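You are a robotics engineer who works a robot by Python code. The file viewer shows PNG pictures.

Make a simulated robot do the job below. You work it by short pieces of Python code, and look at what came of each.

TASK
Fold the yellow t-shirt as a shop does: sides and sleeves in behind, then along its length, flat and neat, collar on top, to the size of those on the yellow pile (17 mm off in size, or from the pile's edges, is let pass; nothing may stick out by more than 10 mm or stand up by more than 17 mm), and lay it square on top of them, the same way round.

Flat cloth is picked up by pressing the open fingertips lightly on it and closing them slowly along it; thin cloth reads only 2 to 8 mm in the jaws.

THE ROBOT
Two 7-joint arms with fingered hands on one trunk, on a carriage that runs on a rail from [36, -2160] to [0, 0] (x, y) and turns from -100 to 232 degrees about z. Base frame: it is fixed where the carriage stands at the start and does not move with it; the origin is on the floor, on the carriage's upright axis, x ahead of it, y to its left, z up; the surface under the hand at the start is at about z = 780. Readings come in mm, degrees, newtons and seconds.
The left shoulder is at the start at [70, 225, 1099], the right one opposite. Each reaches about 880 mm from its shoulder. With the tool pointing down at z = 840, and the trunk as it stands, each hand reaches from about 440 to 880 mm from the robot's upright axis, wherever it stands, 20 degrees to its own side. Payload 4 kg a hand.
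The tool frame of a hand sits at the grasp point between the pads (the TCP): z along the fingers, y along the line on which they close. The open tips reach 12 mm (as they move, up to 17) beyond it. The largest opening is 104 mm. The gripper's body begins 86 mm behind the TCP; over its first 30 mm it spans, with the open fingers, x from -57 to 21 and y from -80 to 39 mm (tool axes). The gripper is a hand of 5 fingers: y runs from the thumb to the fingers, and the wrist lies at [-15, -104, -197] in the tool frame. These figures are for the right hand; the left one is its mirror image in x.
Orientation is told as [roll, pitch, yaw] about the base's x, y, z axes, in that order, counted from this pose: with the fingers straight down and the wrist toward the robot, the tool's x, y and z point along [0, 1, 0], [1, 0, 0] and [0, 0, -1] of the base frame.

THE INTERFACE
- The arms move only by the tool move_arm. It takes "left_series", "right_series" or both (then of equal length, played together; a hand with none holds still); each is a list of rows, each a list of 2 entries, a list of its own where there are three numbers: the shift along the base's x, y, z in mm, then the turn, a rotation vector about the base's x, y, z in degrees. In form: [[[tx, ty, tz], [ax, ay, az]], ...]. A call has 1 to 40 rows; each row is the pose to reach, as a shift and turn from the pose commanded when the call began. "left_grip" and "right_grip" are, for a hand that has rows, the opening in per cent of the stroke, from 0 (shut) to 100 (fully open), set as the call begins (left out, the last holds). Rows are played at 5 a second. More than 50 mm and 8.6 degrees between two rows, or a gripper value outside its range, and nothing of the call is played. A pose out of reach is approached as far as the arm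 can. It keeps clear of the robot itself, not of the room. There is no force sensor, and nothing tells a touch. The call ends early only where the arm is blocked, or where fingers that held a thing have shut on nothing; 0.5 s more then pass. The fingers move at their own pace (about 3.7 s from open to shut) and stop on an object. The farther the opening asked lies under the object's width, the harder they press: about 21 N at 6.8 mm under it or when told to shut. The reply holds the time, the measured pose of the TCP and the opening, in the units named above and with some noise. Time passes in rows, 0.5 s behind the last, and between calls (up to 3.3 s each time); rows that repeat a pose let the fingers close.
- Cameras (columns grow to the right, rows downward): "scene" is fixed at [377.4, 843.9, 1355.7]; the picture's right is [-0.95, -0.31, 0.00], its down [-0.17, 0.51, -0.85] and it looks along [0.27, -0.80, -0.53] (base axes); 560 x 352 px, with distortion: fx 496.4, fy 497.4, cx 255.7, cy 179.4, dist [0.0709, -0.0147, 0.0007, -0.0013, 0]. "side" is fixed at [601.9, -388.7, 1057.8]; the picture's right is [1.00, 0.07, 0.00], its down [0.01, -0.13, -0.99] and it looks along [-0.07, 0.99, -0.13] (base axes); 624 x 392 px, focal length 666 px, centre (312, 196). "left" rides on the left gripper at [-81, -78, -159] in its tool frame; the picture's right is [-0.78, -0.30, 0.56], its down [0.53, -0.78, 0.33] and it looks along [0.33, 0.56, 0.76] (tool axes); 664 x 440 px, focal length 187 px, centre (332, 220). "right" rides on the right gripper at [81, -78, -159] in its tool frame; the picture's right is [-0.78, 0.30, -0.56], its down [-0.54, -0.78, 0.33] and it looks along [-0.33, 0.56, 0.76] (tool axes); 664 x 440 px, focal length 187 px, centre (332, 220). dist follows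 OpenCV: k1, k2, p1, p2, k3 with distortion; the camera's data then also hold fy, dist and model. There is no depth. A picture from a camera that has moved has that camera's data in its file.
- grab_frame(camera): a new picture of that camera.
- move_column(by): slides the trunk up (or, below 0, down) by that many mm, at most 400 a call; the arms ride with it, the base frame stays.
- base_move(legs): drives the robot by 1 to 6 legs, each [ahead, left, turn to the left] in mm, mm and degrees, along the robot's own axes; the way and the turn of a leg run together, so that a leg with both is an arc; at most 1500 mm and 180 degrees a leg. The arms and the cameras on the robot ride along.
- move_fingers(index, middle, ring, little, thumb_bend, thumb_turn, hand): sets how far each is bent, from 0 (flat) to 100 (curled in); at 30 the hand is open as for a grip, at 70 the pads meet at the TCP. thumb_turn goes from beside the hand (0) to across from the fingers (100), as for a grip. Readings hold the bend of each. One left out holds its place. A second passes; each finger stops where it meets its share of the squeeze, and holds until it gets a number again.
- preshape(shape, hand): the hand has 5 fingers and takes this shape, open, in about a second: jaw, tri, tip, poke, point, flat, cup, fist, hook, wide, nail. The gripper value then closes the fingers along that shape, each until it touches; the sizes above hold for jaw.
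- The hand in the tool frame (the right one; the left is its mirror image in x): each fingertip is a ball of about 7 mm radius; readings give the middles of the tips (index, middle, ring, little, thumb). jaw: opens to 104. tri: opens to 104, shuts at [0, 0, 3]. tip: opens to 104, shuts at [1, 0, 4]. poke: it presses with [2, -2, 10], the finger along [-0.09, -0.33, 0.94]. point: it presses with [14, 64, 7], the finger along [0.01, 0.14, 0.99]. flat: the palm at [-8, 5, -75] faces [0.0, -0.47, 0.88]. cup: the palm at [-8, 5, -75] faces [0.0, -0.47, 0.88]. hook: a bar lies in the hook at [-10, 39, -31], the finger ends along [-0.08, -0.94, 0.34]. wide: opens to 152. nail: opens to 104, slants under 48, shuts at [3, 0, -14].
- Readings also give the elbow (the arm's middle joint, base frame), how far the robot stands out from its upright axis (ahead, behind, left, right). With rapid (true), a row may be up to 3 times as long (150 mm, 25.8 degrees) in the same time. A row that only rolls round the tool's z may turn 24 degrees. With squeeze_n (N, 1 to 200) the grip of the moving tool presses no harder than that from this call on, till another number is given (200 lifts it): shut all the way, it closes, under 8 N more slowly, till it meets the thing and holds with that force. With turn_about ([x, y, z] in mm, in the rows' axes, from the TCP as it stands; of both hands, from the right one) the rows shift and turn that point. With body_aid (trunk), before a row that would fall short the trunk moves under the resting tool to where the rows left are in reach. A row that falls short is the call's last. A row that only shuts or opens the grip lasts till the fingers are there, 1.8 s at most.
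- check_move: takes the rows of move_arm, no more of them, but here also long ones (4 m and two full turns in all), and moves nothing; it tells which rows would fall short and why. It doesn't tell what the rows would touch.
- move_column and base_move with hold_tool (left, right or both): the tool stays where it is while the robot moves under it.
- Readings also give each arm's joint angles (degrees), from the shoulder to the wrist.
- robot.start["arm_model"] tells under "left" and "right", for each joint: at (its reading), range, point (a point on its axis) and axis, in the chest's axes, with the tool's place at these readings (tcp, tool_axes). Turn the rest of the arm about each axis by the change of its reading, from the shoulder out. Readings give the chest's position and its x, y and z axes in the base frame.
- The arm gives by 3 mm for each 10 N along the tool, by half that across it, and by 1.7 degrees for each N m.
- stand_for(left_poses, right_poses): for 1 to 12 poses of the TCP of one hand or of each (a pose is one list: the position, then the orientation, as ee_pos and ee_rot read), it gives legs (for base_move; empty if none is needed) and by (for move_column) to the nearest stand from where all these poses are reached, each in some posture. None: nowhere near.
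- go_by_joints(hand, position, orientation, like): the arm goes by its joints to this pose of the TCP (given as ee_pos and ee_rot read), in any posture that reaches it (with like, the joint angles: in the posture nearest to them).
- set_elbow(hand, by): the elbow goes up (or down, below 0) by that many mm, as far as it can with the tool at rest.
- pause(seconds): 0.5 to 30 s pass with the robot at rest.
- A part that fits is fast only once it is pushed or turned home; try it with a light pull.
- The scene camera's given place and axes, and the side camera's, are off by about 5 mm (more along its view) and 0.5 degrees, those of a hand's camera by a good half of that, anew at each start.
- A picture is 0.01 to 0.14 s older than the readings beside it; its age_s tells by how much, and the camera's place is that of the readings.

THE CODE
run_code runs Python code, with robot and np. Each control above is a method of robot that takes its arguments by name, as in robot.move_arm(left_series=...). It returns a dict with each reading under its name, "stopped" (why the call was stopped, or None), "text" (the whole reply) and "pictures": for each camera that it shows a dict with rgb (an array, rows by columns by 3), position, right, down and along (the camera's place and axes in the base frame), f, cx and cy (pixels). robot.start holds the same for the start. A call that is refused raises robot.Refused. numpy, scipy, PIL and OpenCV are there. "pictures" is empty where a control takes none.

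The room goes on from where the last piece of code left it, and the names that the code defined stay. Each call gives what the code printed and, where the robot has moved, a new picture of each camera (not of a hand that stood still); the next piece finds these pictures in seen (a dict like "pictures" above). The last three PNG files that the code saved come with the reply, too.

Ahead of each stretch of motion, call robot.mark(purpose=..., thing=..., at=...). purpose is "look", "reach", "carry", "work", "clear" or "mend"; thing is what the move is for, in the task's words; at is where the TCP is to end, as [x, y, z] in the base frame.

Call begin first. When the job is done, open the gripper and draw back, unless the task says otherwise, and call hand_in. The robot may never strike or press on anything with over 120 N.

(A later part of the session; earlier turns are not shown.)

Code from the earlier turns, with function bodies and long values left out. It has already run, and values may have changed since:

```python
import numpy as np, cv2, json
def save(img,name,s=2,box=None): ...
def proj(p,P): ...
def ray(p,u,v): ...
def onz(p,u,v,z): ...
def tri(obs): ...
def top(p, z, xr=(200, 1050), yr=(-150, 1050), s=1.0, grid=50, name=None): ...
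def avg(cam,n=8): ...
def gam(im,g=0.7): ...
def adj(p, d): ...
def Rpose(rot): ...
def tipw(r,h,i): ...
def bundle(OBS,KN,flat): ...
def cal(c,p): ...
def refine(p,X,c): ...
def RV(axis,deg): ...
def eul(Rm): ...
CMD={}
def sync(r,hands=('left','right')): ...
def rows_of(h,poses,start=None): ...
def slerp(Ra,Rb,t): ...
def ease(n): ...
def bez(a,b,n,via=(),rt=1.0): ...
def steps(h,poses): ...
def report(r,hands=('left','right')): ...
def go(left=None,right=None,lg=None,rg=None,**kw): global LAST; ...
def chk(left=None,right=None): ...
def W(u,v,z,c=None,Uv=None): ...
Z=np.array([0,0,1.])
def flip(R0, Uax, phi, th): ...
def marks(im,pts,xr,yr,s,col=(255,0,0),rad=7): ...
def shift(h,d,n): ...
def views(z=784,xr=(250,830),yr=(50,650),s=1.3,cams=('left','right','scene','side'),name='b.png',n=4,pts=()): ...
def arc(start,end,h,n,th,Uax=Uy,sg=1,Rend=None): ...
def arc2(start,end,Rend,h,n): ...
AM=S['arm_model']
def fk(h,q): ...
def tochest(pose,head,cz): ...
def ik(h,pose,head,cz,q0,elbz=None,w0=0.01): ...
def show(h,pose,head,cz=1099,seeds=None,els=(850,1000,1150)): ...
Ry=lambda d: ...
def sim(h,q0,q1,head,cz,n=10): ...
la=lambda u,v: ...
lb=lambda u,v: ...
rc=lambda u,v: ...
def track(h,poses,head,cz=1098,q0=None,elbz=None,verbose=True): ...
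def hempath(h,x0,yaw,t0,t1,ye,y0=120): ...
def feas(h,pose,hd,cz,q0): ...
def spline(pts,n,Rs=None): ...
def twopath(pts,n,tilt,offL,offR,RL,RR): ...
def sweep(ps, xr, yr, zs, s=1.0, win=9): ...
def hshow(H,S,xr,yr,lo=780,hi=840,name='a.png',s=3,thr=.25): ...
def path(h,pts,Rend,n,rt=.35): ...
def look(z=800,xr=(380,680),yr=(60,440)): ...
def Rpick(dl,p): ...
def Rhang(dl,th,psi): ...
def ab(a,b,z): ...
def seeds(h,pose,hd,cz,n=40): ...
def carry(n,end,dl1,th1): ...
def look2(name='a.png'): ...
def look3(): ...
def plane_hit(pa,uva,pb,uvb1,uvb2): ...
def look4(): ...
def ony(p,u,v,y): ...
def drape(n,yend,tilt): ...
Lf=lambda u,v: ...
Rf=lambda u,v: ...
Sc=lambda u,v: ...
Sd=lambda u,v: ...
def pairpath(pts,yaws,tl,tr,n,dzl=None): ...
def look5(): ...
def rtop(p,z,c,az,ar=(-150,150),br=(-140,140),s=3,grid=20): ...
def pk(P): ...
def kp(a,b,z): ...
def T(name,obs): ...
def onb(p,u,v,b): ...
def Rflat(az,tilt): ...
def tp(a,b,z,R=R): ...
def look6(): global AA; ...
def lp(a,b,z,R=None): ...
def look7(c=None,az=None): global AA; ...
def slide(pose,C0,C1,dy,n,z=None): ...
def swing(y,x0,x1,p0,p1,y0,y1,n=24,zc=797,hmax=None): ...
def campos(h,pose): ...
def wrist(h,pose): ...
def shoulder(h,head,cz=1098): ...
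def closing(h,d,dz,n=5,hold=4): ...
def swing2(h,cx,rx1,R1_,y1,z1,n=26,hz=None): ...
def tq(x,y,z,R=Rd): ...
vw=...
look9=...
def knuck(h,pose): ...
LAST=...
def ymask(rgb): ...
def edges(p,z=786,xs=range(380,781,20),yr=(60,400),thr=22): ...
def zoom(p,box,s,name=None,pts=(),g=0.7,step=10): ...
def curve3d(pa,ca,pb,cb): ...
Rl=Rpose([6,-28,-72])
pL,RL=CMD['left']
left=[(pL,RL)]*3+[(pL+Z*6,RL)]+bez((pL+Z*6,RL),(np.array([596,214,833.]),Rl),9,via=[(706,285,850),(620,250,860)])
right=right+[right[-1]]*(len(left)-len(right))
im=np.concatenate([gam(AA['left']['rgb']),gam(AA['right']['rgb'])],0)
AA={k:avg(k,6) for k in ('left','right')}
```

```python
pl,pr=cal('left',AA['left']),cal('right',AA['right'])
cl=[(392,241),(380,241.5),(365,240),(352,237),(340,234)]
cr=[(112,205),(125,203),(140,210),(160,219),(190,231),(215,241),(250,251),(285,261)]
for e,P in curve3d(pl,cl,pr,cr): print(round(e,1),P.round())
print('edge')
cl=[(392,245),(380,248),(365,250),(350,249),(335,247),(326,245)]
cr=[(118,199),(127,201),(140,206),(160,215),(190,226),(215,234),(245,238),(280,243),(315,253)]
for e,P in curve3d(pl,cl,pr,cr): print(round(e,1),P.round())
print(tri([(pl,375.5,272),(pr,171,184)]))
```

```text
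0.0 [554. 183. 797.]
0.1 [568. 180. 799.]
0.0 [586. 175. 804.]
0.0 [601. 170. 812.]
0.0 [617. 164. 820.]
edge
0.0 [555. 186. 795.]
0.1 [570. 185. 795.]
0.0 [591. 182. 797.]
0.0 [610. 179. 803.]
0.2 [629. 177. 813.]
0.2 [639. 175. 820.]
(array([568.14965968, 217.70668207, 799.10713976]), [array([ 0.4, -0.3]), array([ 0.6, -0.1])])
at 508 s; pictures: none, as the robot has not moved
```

```python
print(LAST['left_fingertips'],AM['left']['range'])
Rl=Rpose([6,-30,-72])
tt=np.array([0,-39.5,7.])
def at_thumb(P,R=Rl,t=tt): return (np.array(P,float)-R@t,R)
a=at_thumb([603,203,793.5]); b=at_thumb([604,173,793.5])
left=bez(CMD['left'],a,7,via=[a[0]+np.array([0,4,26])])+bez(a,b,4)
r=chk(left,None)
if 'every row is in reach' in r['text']:
    r=go(left,None,lg=60)
    look9()
    im=np.concatenate([gam(AA['left']['rgb']),gam(AA['right']['rgb'])],0)
    save(im,'a.png',s=1.6)
```

```text
[[-5.6, 26.1, 3.6], [10.7, 25.6, 4.2], [26.9, 26.0, -0.3], [42.0, 27.8, -12.6], [-0.3, -25.9, 3.6]] [[-66.0, 170.0], [-23.0, 147.0], [-147.0, 147.0], [2.0, 144.0], [-164.0, 164.0], [-115.0, 115.0], [-172.0, 172.0]]
every row is in reach
left fingertips at the last pose, as now bent (base frame): [[615.0, 119.0, 828.0], [631.0, 125.0, 830.0], [644.0, 132.0, 835.0], [656.0, 141.0, 847.0], [606.0, 164.0, 804.0]]
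["left joints allow a turn about the tool's z of: [110.0, -140.0]"]
t 510.4 stopped None chest z 1097.6
left [612.6 143.9 818.7] [5.7, -30.0, -71.7] err [-0.2  0.3 -0.6] [-0.1  0.2  0.1] open 62.6 bend [46.0, 46.0, 46.0, 46.0, 46.0, 99.0]
   tips [[617.7, 108.5, 833.3], [633.9, 114.7, 836.3], [648.4, 121.5, 841.0], [603.3, 176.0, 796.5]] joints [43.0, 16.2, -28.6, 72.5, 88.3, -67.4, -66.2] elbow [239.0, 366.0, 869.0]
at 511 s; pictures: scene, left, side, c.png, a.png
```

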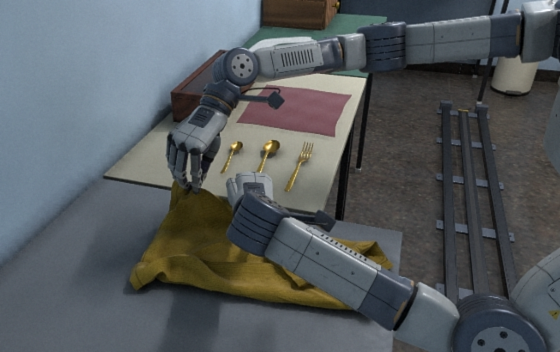

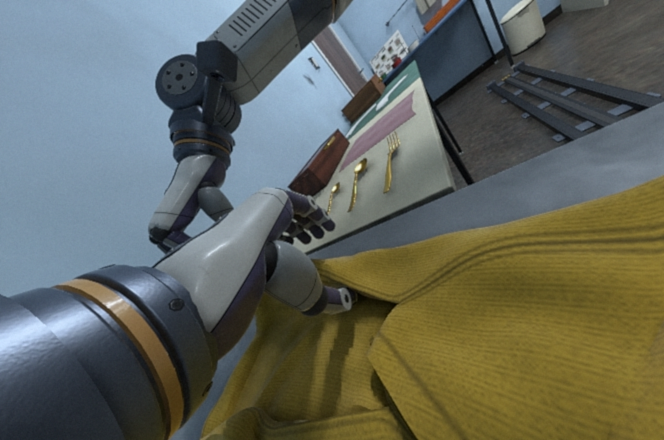

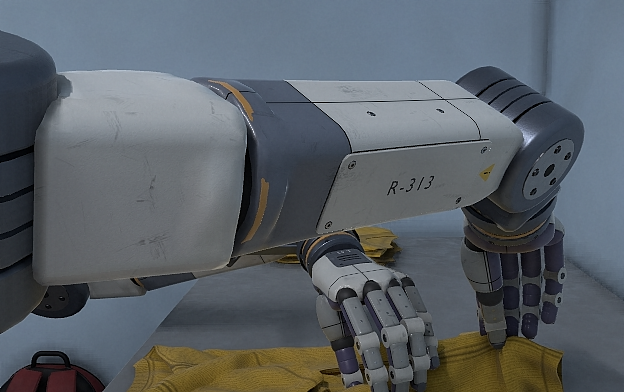

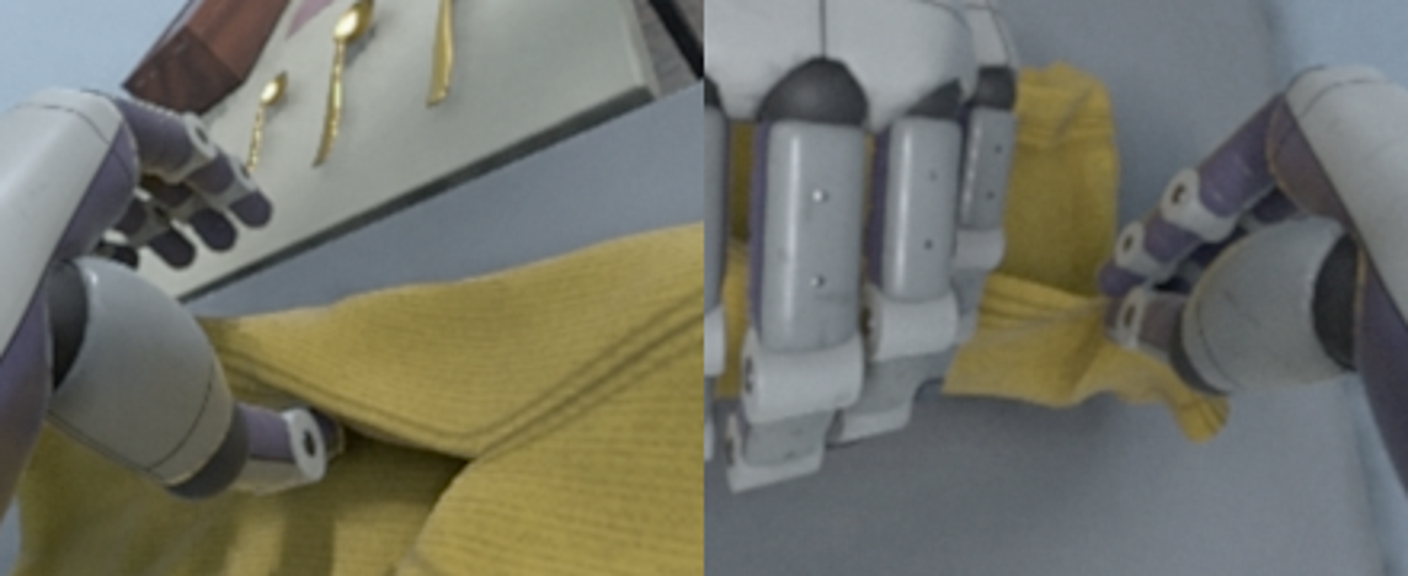

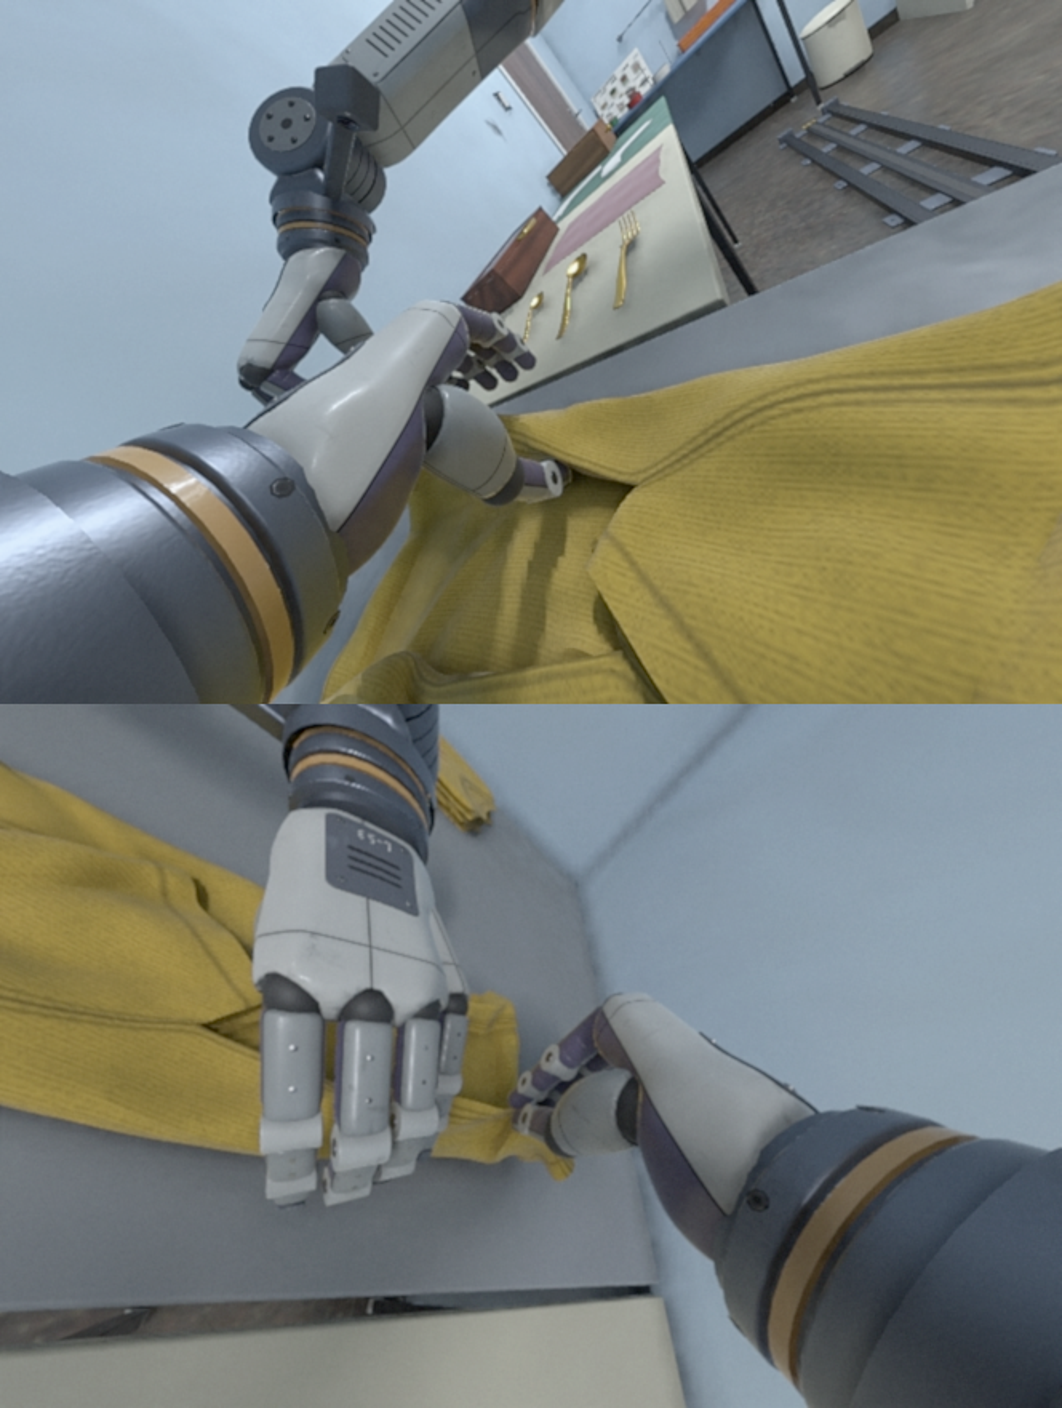

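```python
p,R=CMD['left']; q=np.array([600,167,810.])-R@np.array([0,-8,3.])
left=[(p+(q-p)*i/11,R) for i in range(1,12)]+[(q,R)]*3
r=go(left,None,lg=0)
look9()
vw(786,(310,820),(20,430),1.7,('left','right'),'b.png')
```

```text
["left joints allow a turn about the tool's z of: [120.0, -150.0]"]
t 513.4 stopped None chest z 1097.0
left [601.3 162.6 817.1] [5.8, -30.0, -71.8] err [-0.1  0.9  0.5] [-0.1  0.2  0.1] open 0.0 bend [69.0, 71.0, 71.0, 72.0, 70.0, 100.0]
   tips [[598.8, 157.1, 814.9], [612.4, 163.5, 815.3], [628.1, 170.8, 819.5], [599.9, 170.6, 808.3]] joints [41.8, 19.2, -28.4, 74.7, 90.5, -67.9, -66.6] elbow [227.0, 381.0, 867.0]
at 514 s; pictures: scene, left, side, c.png, b.png
```

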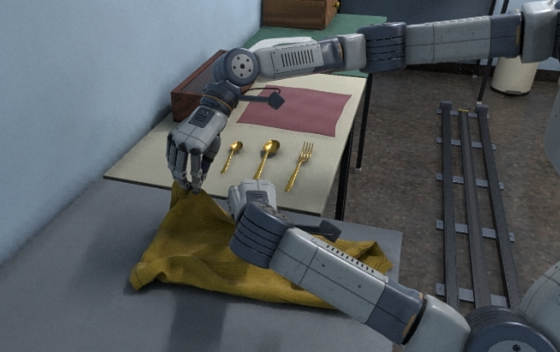

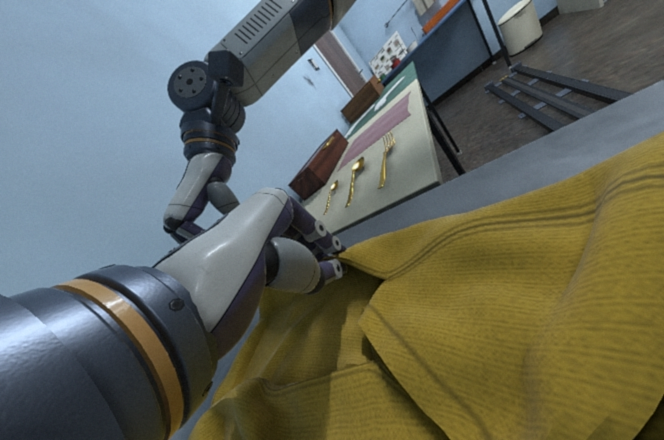

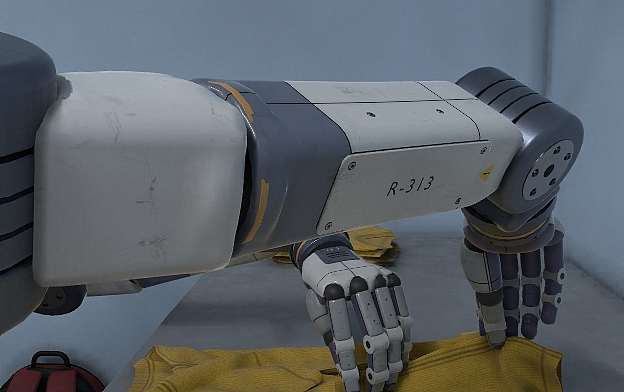

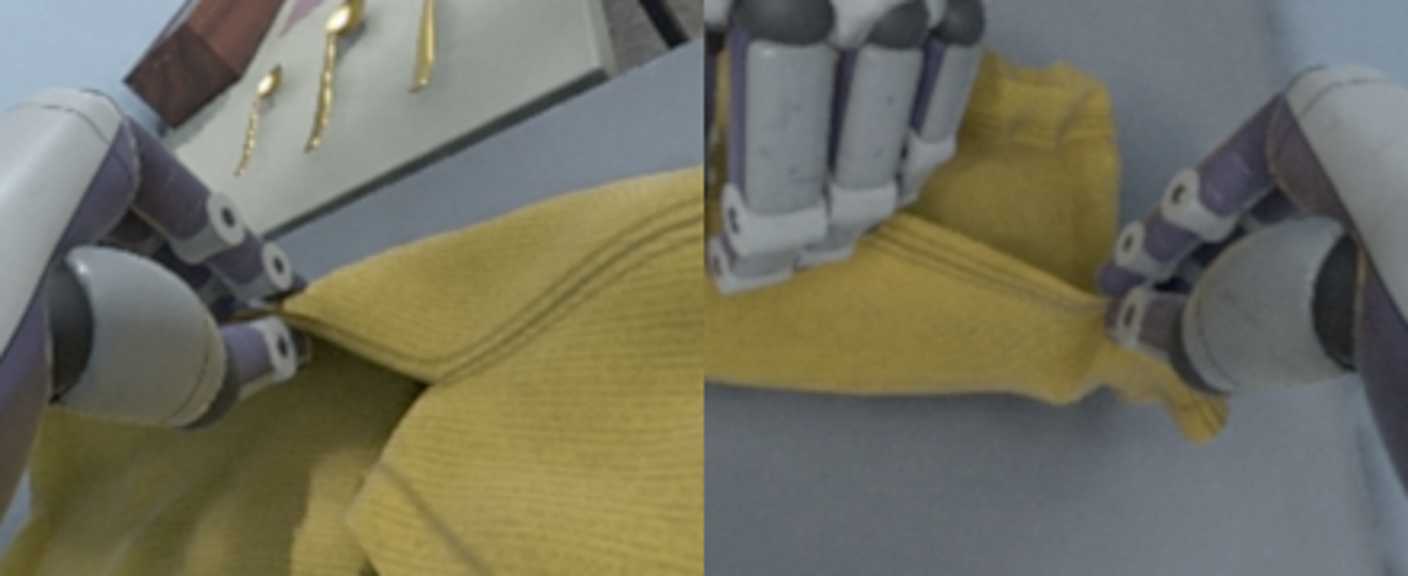

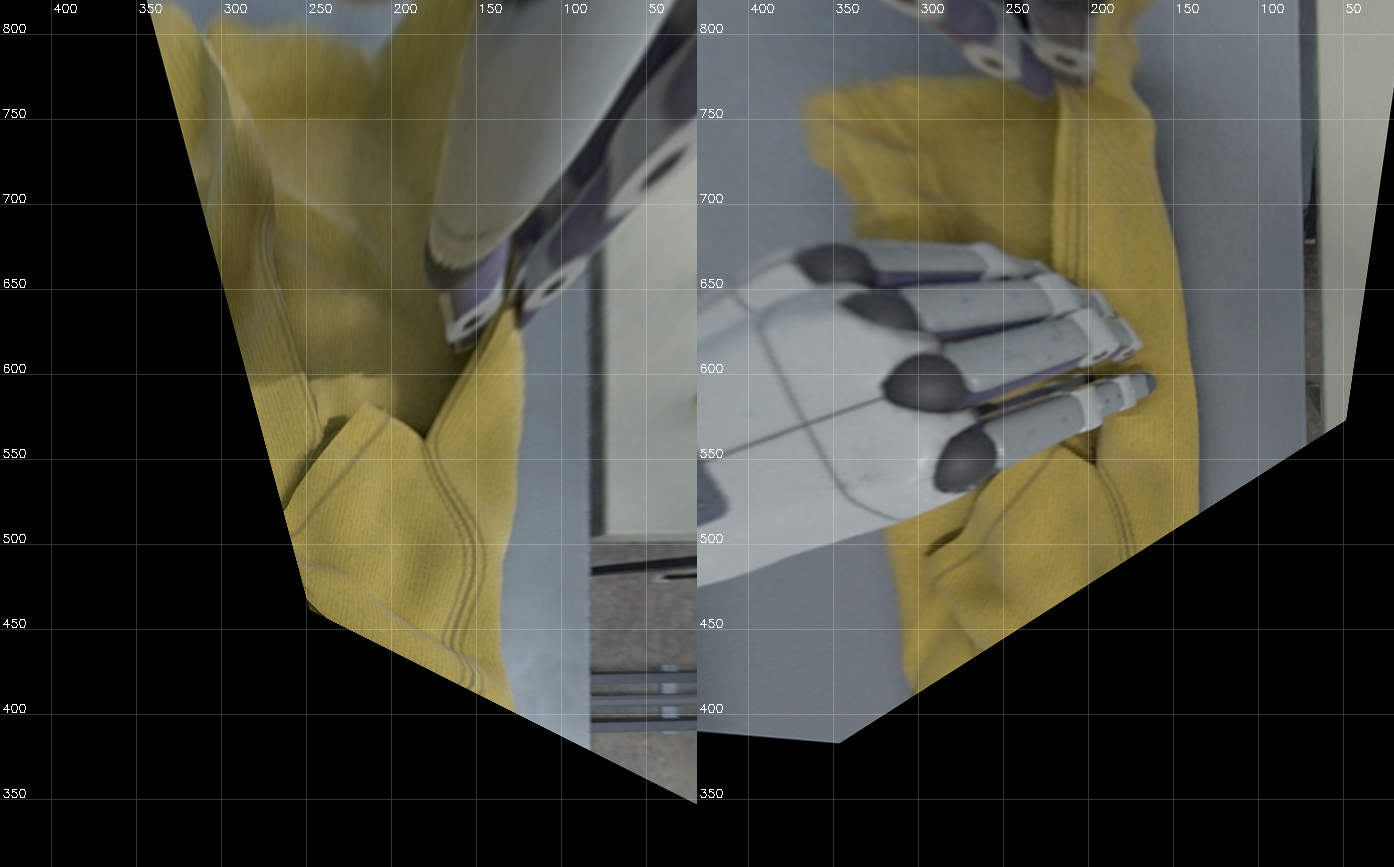

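```python
pL,RL=CMD['left']; pR,RR=CMD['right']
L1=(np.array([601,196,846.]),Rpose([6,-30,-72])); R1=(np.array([725,196,843.]),Rpose([-4,4,76]))
left=bez(CMD['left'],L1,7,via=[(601,165,856)])
right=bez(CMD['right'],R1,7,via=[(721,175,862)])
for a,b in zip(left,right):
    print(a[0].round(),b[0].round(),np.linalg.norm(a[0]-b[0]).round(),np.linalg.norm(knuck('left',a)[:,None]-knuck('right',b)[None],axis=2).min().round(),np.linalg.norm(campos('right',b)-campos('left',a)).round(),np.linalg.norm(campos('right',b)-knuck('left',a),axis=1).min().round(),campos('right',b).round())
r=chk(left,right)
```

```text
[601. 163. 824.] [719. 168. 867.] 125.0 62.0 248.0 118.0 [ 607.   85. 1003.]
[601. 165. 833.] [720. 171. 864.] 123.0 62.0 241.0 110.0 [ 609.   94. 1005.]
[601. 169. 841.] [721. 175. 861.] 121.0 62.0 235.0 100.0 [ 611.  106. 1006.]
[601. 175. 846.] [722. 181. 856.] 121.0 62.0 230.0 92.0 [ 613.  119. 1006.]
[601. 183. 848.] [723. 187. 851.] 122.0 61.0 227.0 86.0 [ 616.  132. 1005.]
[601. 190. 847.] [724. 192. 847.] 123.0 62.0 225.0 82.0 [ 618.  144. 1003.]
[601. 196. 846.] [725. 196. 843.] 124.0 63.0 224.0 81.0 [ 620.  153. 1001.]
right hand would fall short: row 7 (row 7: the arm is stretched; short by 8.0 mm and 2.0 degrees; no clear posture reaches the last pose from here; it does with the tool turned by [15.0, -26.0, 3.0] degrees about the base axes; with body_aid the robot looks for a place from which the rows are in reach)
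left fingertips at the last pose, as now bent (base frame): [[595.0, 189.0, 843.0], [614.0, 198.0, 844.0], [627.0, 205.0, 848.0], [637.0, 215.0, 861.0], [599.0, 204.0, 837.0]]
right fingertips at the last pose, as now bent (base frame): [[719.0, 200.0, 838.0], [737.0, 195.0, 839.0], [751.0, 190.0, 844.0], [766.0, 189.0, 858.0], [724.0, 188.0, 841.0]]
at 514 s; pictures: scene, side
```

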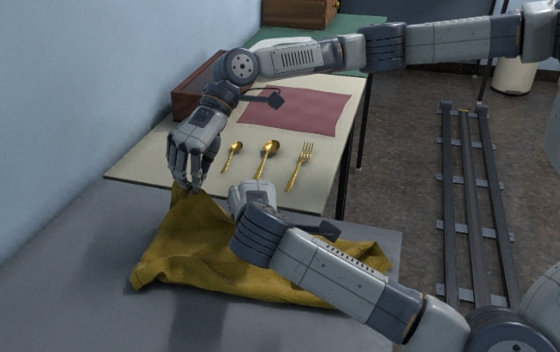

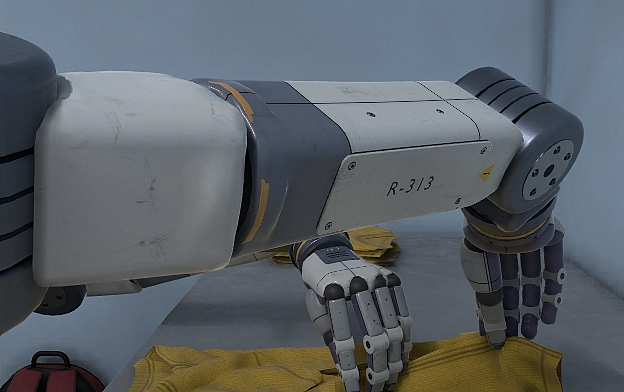

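```python
S=shoulder('right',11.5)
for rot in ([-4,4,76],[-4,-12,78],[-10,-5,70],[-12,0,66],[-8,-8,66],[-15,0,70],[-12,-8,70],[-4,-20,76]):
    print(rot,[round(np.linalg.norm(wrist('right',(np.array(P,float),Rpose(rot)))-S)) for P in ((725,196,843),(726,210,803))],campos('right',(np.array([726,210,803.]),Rpose(rot))).round())
```

```text
[-4, 4, 76] [672, 683] [621. 167. 961.]
[-4, -12, 78] [645, 658] [614. 123. 936.]
[-10, -5, 70] [630, 643] [594. 162. 938.]
[-12, 0, 66] [634, 647] [592. 184. 942.]
[-8, -8, 66] [623, 636] [593. 162. 937.]
[-15, 0, 70] [631, 644] [587. 178. 936.]
[-12, -8, 70] [619, 633] [587. 158. 929.]
[-4, -20, 76] [630, 645] [606. 110. 920.]
at 514 s; pictures: none, as the robot has not moved
```

```python
R1=(np.array([724,196,843.]),Rpose([-9,-5,70]))
right=bez(CMD['right'],R1,7,via=[(720,175,862)])
for a,b in zip(left,right):
    print(a[0].round(),b[0].round(),np.linalg.norm(a[0]-b[0]).round(),np.linalg.norm(knuck('left',a)[:,None]-knuck('right',b)[None],axis=2).min().round(),np.linalg.norm(campos('right',b)-knuck('left',a),axis=1).min().round(),campos('right',b).round())
r=chk(left,right)
dmin=min(np.linalg.norm(campos('right',b)-knuck('left',a),axis=1).min() for a,b in zip(left,right))
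if 'every row is in reach' in r['text'] and dmin>55:
    robot.mark(purpose='mend',thing='right side flap of the yellow t-shirt',at=[601,210,806])
    r=go(left,right)
    look9()
    vw(786,(310,820),(20,430),1.7,('left','right'),'b.png')
    im=np.concatenate([gam(AA['left']['rgb']),gam(AA['right']['rgb'])],0)
    save(im,'a.png',s=1.6)
```

```text
[601. 163. 824.] [718. 168. 867.] 125.0 62.0 116.0 [ 604.   85. 1001.]
[601. 165. 833.] [719. 171. 864.] 122.0 60.0 104.0 [602.  93. 999.]
[601. 169. 841.] [720. 175. 861.] 121.0 57.0 91.0 [600. 104. 997.]
[601. 175. 846.] [721. 181. 856.] 121.0 55.0 80.0 [598. 116. 993.]
[601. 183. 848.] [722. 187. 851.] 121.0 51.0 72.0 [596. 128. 988.]
[601. 190. 847.] [723. 192. 847.] 122.0 50.0 67.0 [595. 139. 984.]
[601. 196. 846.] [724. 196. 843.] 123.0 49.0 64.0 [595. 147. 980.]
every row is in reach
left fingertips at the last pose, as now bent (base frame): [[595.0, 189.0, 843.0], [614.0, 198.0, 844.0], [627.0, 205.0, 848.0], [637.0, 215.0, 861.0], [599.0, 204.0, 837.0]]
right fingertips at the last pose, as now bent (base frame): [[719.0, 201.0, 838.0], [737.0, 194.0, 840.0], [749.0, 187.0, 846.0], [762.0, 183.0, 862.0], [723.0, 189.0, 840.0]]
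["left joints allow a turn about the tool's z of: [110.0, -150.0]", "right joints allow a turn about the tool's z of: [100.0, -10.0]"]
t 515.5 stopped None chest z 1097.7
left [601.1 196.6 846.4] [5.7, -30.0, -71.8] err [0.1 0.6 0.4] [-0.1  0.2  0. ] open 0.0 bend [69.0, 72.0, 71.0, 72.0, 70.0, 100.0]
   tips [[595.6, 189.4, 844.0], [612.4, 198.8, 843.5], [627.5, 205.9, 848.1], [598.7, 204.2, 836.6]] joints [44.0, 22.1, -26.2, 74.7, 92.8, -71.7, -65.8] elbow [229.0, 399.0, 881.0]
right [723.7 196.6 843.8] [-9.1, -5.0, 70.0] err [-0.3  0.6  0.8] [-0.  -0.1 -0. ] open 0.0 bend [70.0, 71.0, 72.0, 72.0, 70.0, 100.0]
   tips [[718.0, 201.0, 838.8], [736.0, 194.0, 841.1], [748.8, 186.8, 847.3], [722.8, 188.2, 840.7]] joints [82.7, 4.1, -87.3, 42.3, 92.8, -44.0, -27.1] elbow [446.0, -143.0, 1055.0]
at 516 s; pictures: scene, right, left, side, c.png, b.png, a.png
```

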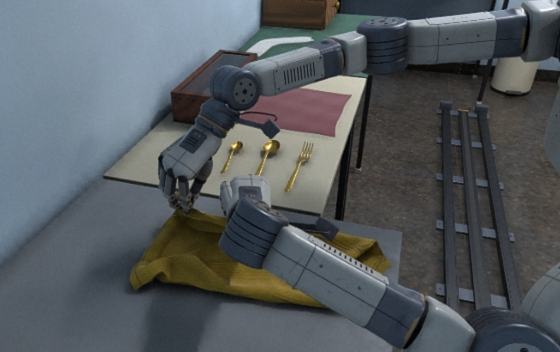

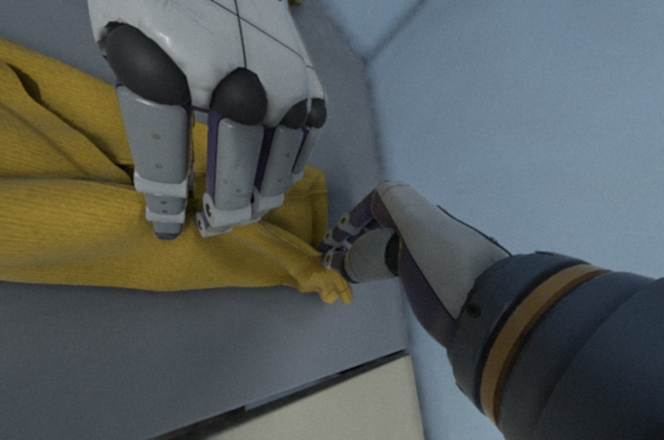

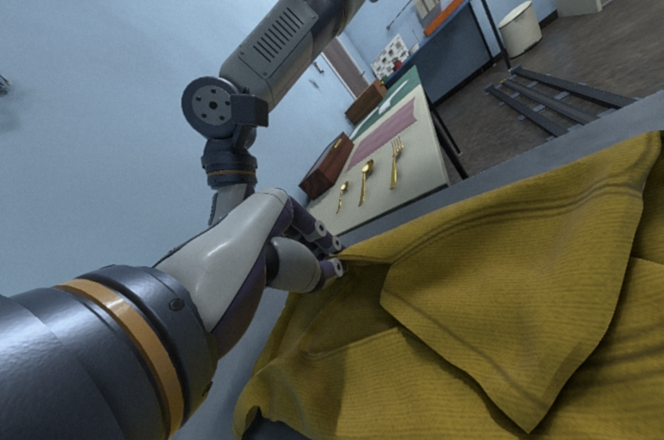

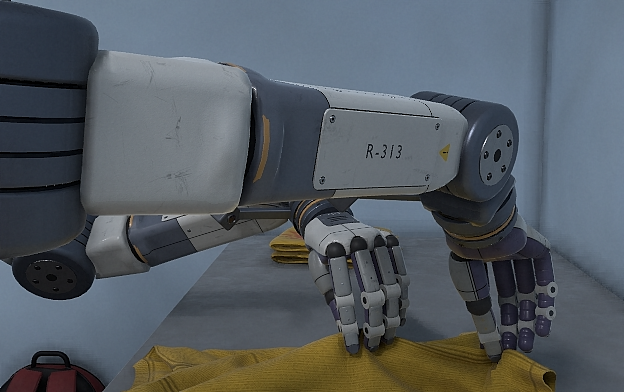

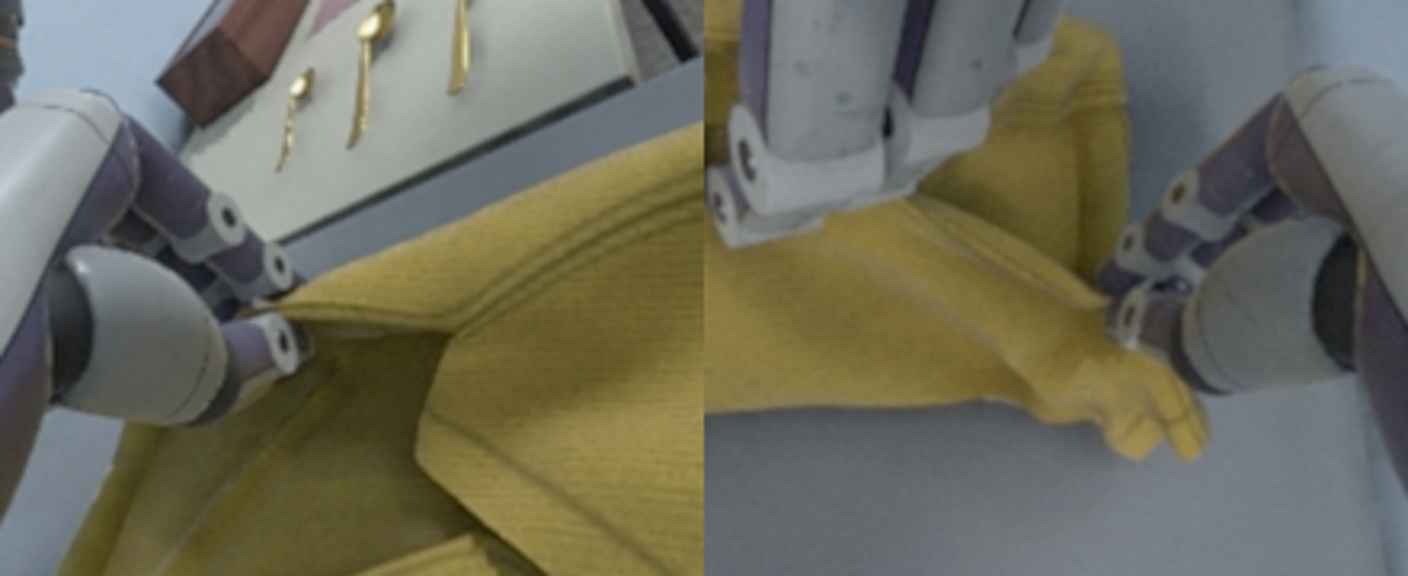

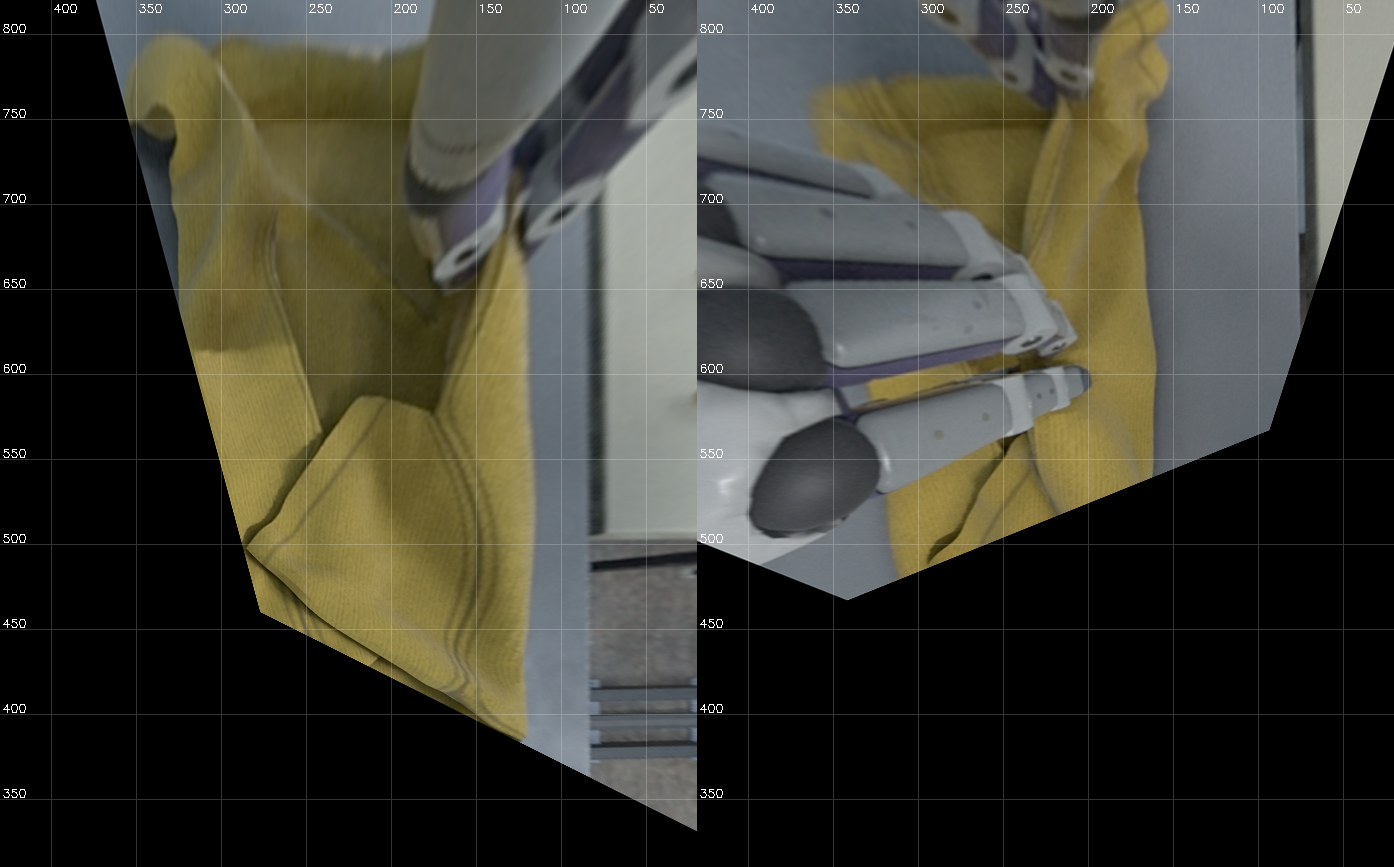

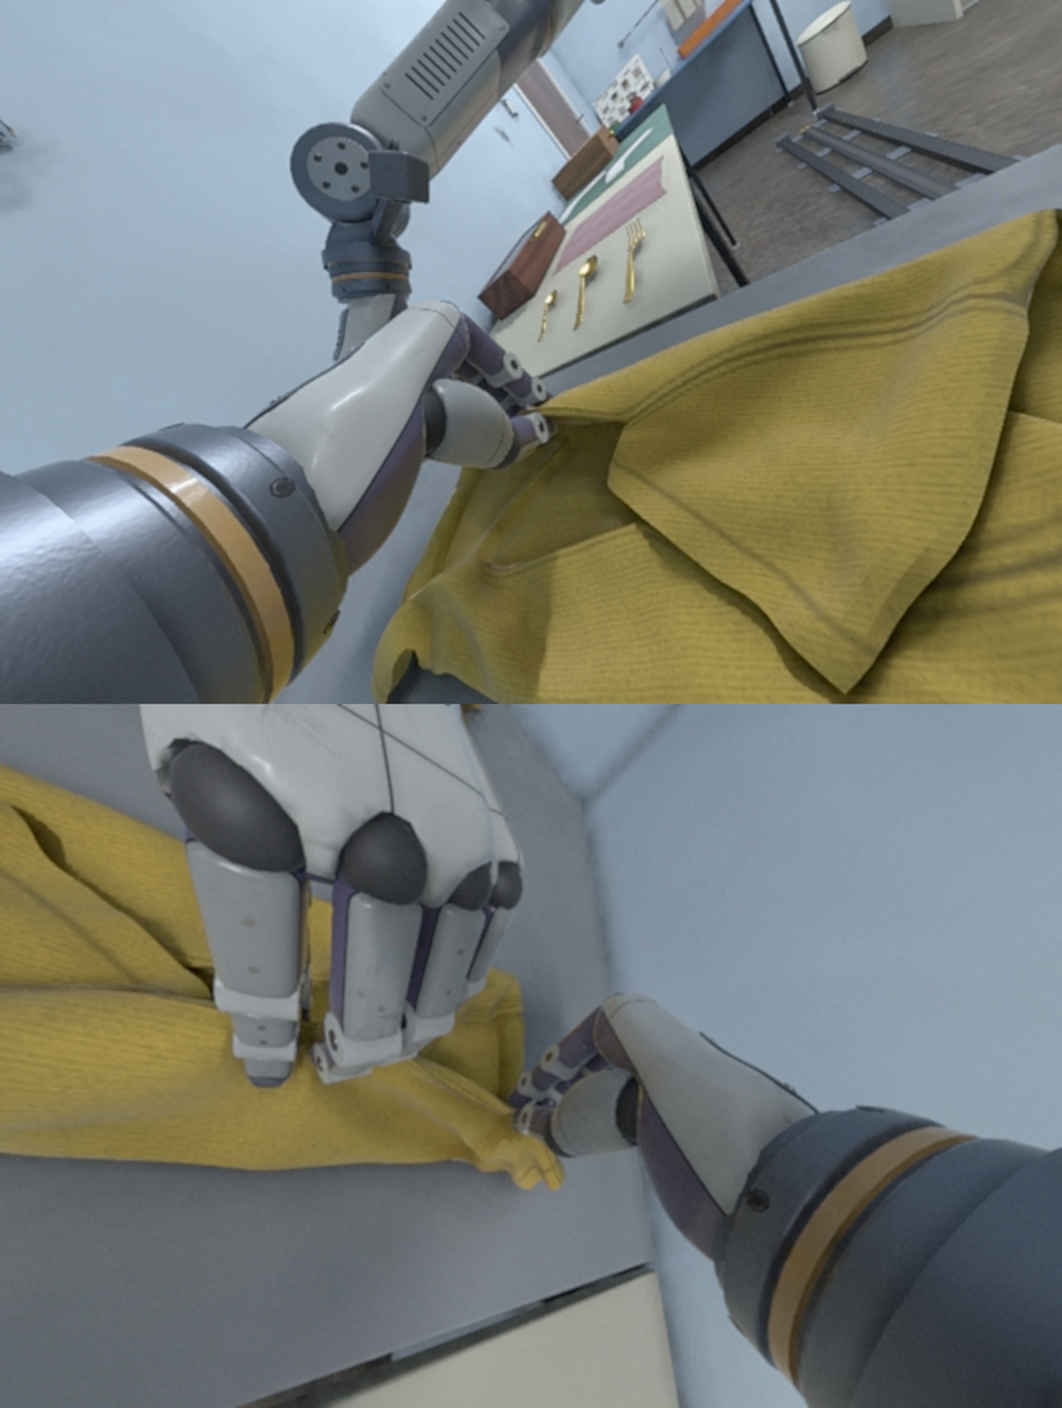

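```python
L2=(np.array([601,225,806.]),Rpose([6,-30,-72])); R2=(np.array([725,224,801.]),Rpose([-12,-6,66]))
left=bez(CMD['left'],L2,7,via=[(601,222,835)])
right=bez(CMD['right'],R2,7,via=[(725,221,831)])
for a,b in zip(left,right):
    print(a[0].round(),b[0].round(),np.linalg.norm(a[0]-b[0]).round(),np.linalg.norm(knuck('left',a)[:,None]-knuck('right',b)[None],axis=2).min().round(),np.linalg.norm(campos('right',b)-knuck('left',a),axis=1).min().round(),campos('right',b).round(),round(np.linalg.norm(wrist('right',b)-S)))
r=chk(left,right)
dmin=min(np.linalg.norm(campos('right',b)-knuck('left',a),axis=1).min() for a,b in zip(left,right))
print(dmin)
```

```text
[601. 201. 844.] [724. 201. 840.] 123.0 49.0 62.0 [594. 153. 977.] 633
[601. 207. 840.] [724. 207. 836.] 123.0 48.0 60.0 [592. 160. 971.] 634
[601. 213. 834.] [725. 213. 830.] 124.0 47.0 58.0 [591. 168. 964.] 636
[601. 219. 827.] [725. 218. 823.] 124.0 46.0 55.0 [589. 175. 955.] 638
[601. 222. 819.] [725. 221. 814.] 124.0 46.0 53.0 [587. 180. 946.] 639
[601. 224. 812.] [725. 223. 807.] 124.0 45.0 51.0 [586. 184. 937.] 639
[601. 225. 806.] [725. 224. 801.] 124.0 45.0 49.0 [585. 186. 931.] 639
every row is in reach
left fingertips at the last pose, as now bent (base frame): [[595.0, 218.0, 803.0], [612.0, 228.0, 803.0], [627.0, 235.0, 808.0], [637.0, 244.0, 821.0], [598.0, 232.0, 797.0]]
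right fingertips at the last pose, as now bent (base frame): [[720.0, 229.0, 796.0], [737.0, 221.0, 799.0], [749.0, 213.0, 806.0], [761.0, 208.0, 822.0], [723.0, 217.0, 797.0]]
49.059274329357635
at 516 s; pictures: scene, side
```

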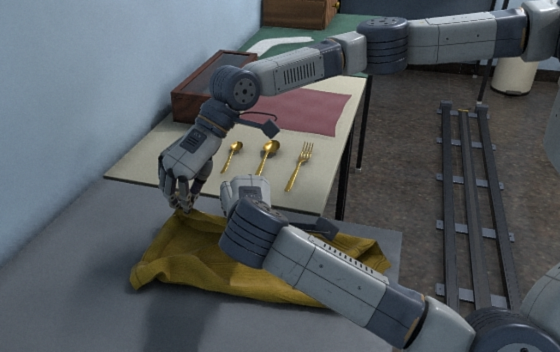

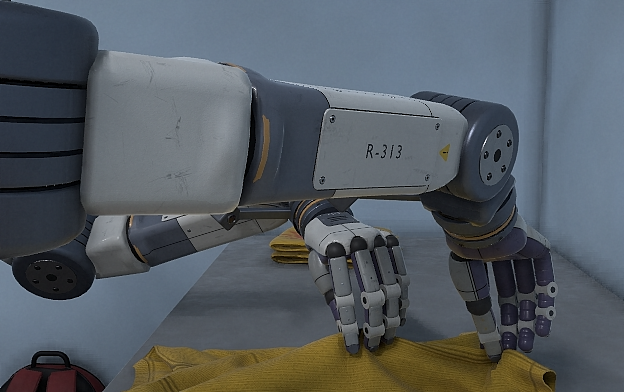

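```python
R2=(np.array([725,224,801.]),Rpose([-10,-7,68]))
right=bez(CMD['right'],R2,7,via=[(725,221,831)])
r=chk(left,right)
dmin=min(np.linalg.norm(campos('right',b)-knuck('left',a),axis=1).min() for a,b in zip(left,right))
print(dmin)
if 'every row is in reach' in r['text'] and dmin>54:
    r=go(left,right)
    look9()
    vw(786,(310,820),(20,430),1.7,('left','right'),'b.png')
    im=np.concatenate([gam(AA['left']['rgb']),gam(AA['right']['rgb'])],0)
    save(im,'a.png',s=1.6)
```

```text
every row is in reach
left fingertips at the last pose, as now bent (base frame): [[595.0, 218.0, 803.0], [612.0, 228.0, 803.0], [627.0, 235.0, 808.0], [637.0, 244.0, 821.0], [598.0, 232.0, 797.0]]
right fingertips at the last pose, as now bent (base frame): [[720.0, 229.0, 796.0], [738.0, 222.0, 798.0], [750.0, 214.0, 805.0], [762.0, 209.0, 820.0], [723.0, 217.0, 797.0]]
56.72500300803327
["left joints allow a turn about the tool's z of: [100.0, -170.0]", "right joints allow a turn about the tool's z of: [0.0, 0.0]"]
t 517.5 stopped None chest z 1097.7
left [601.4 225.3 805.8] [5.8, -30.0, -71.8] err [ 0.4  0.3 -0.2] [-0.1  0.2  0.1] open 0.0 bend [69.0, 72.0, 71.0, 72.0, 70.0, 100.0]
   tips [[595.9, 218.1, 803.3], [612.7, 227.5, 802.9], [627.8, 234.7, 807.5], [599.0, 232.9, 796.0]] joints [42.2, 22.5, -24.6, 68.5, 94.7, -72.9, -74.1] elbow [221.0, 400.0, 875.0]
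right [724.5 224.1 801.3] [-9.9, -7.0, 68.0] err [-0.5  0.1  0.3] [0.  0.1 0. ] open 0.0 bend [70.0, 71.0, 72.0, 72.0, 70.0, 100.0]
   tips [[719.1, 228.8, 796.3], [736.7, 221.1, 798.8], [749.2, 213.3, 805.1], [723.3, 215.8, 797.9]] joints [78.3, -1.6, -87.0, 34.7, 90.3, -38.1, -27.7] elbow [434.0, -110.0, 1030.0]
at 518 s; pictures: scene, right, left, side, c.png, b.png, a.png
```

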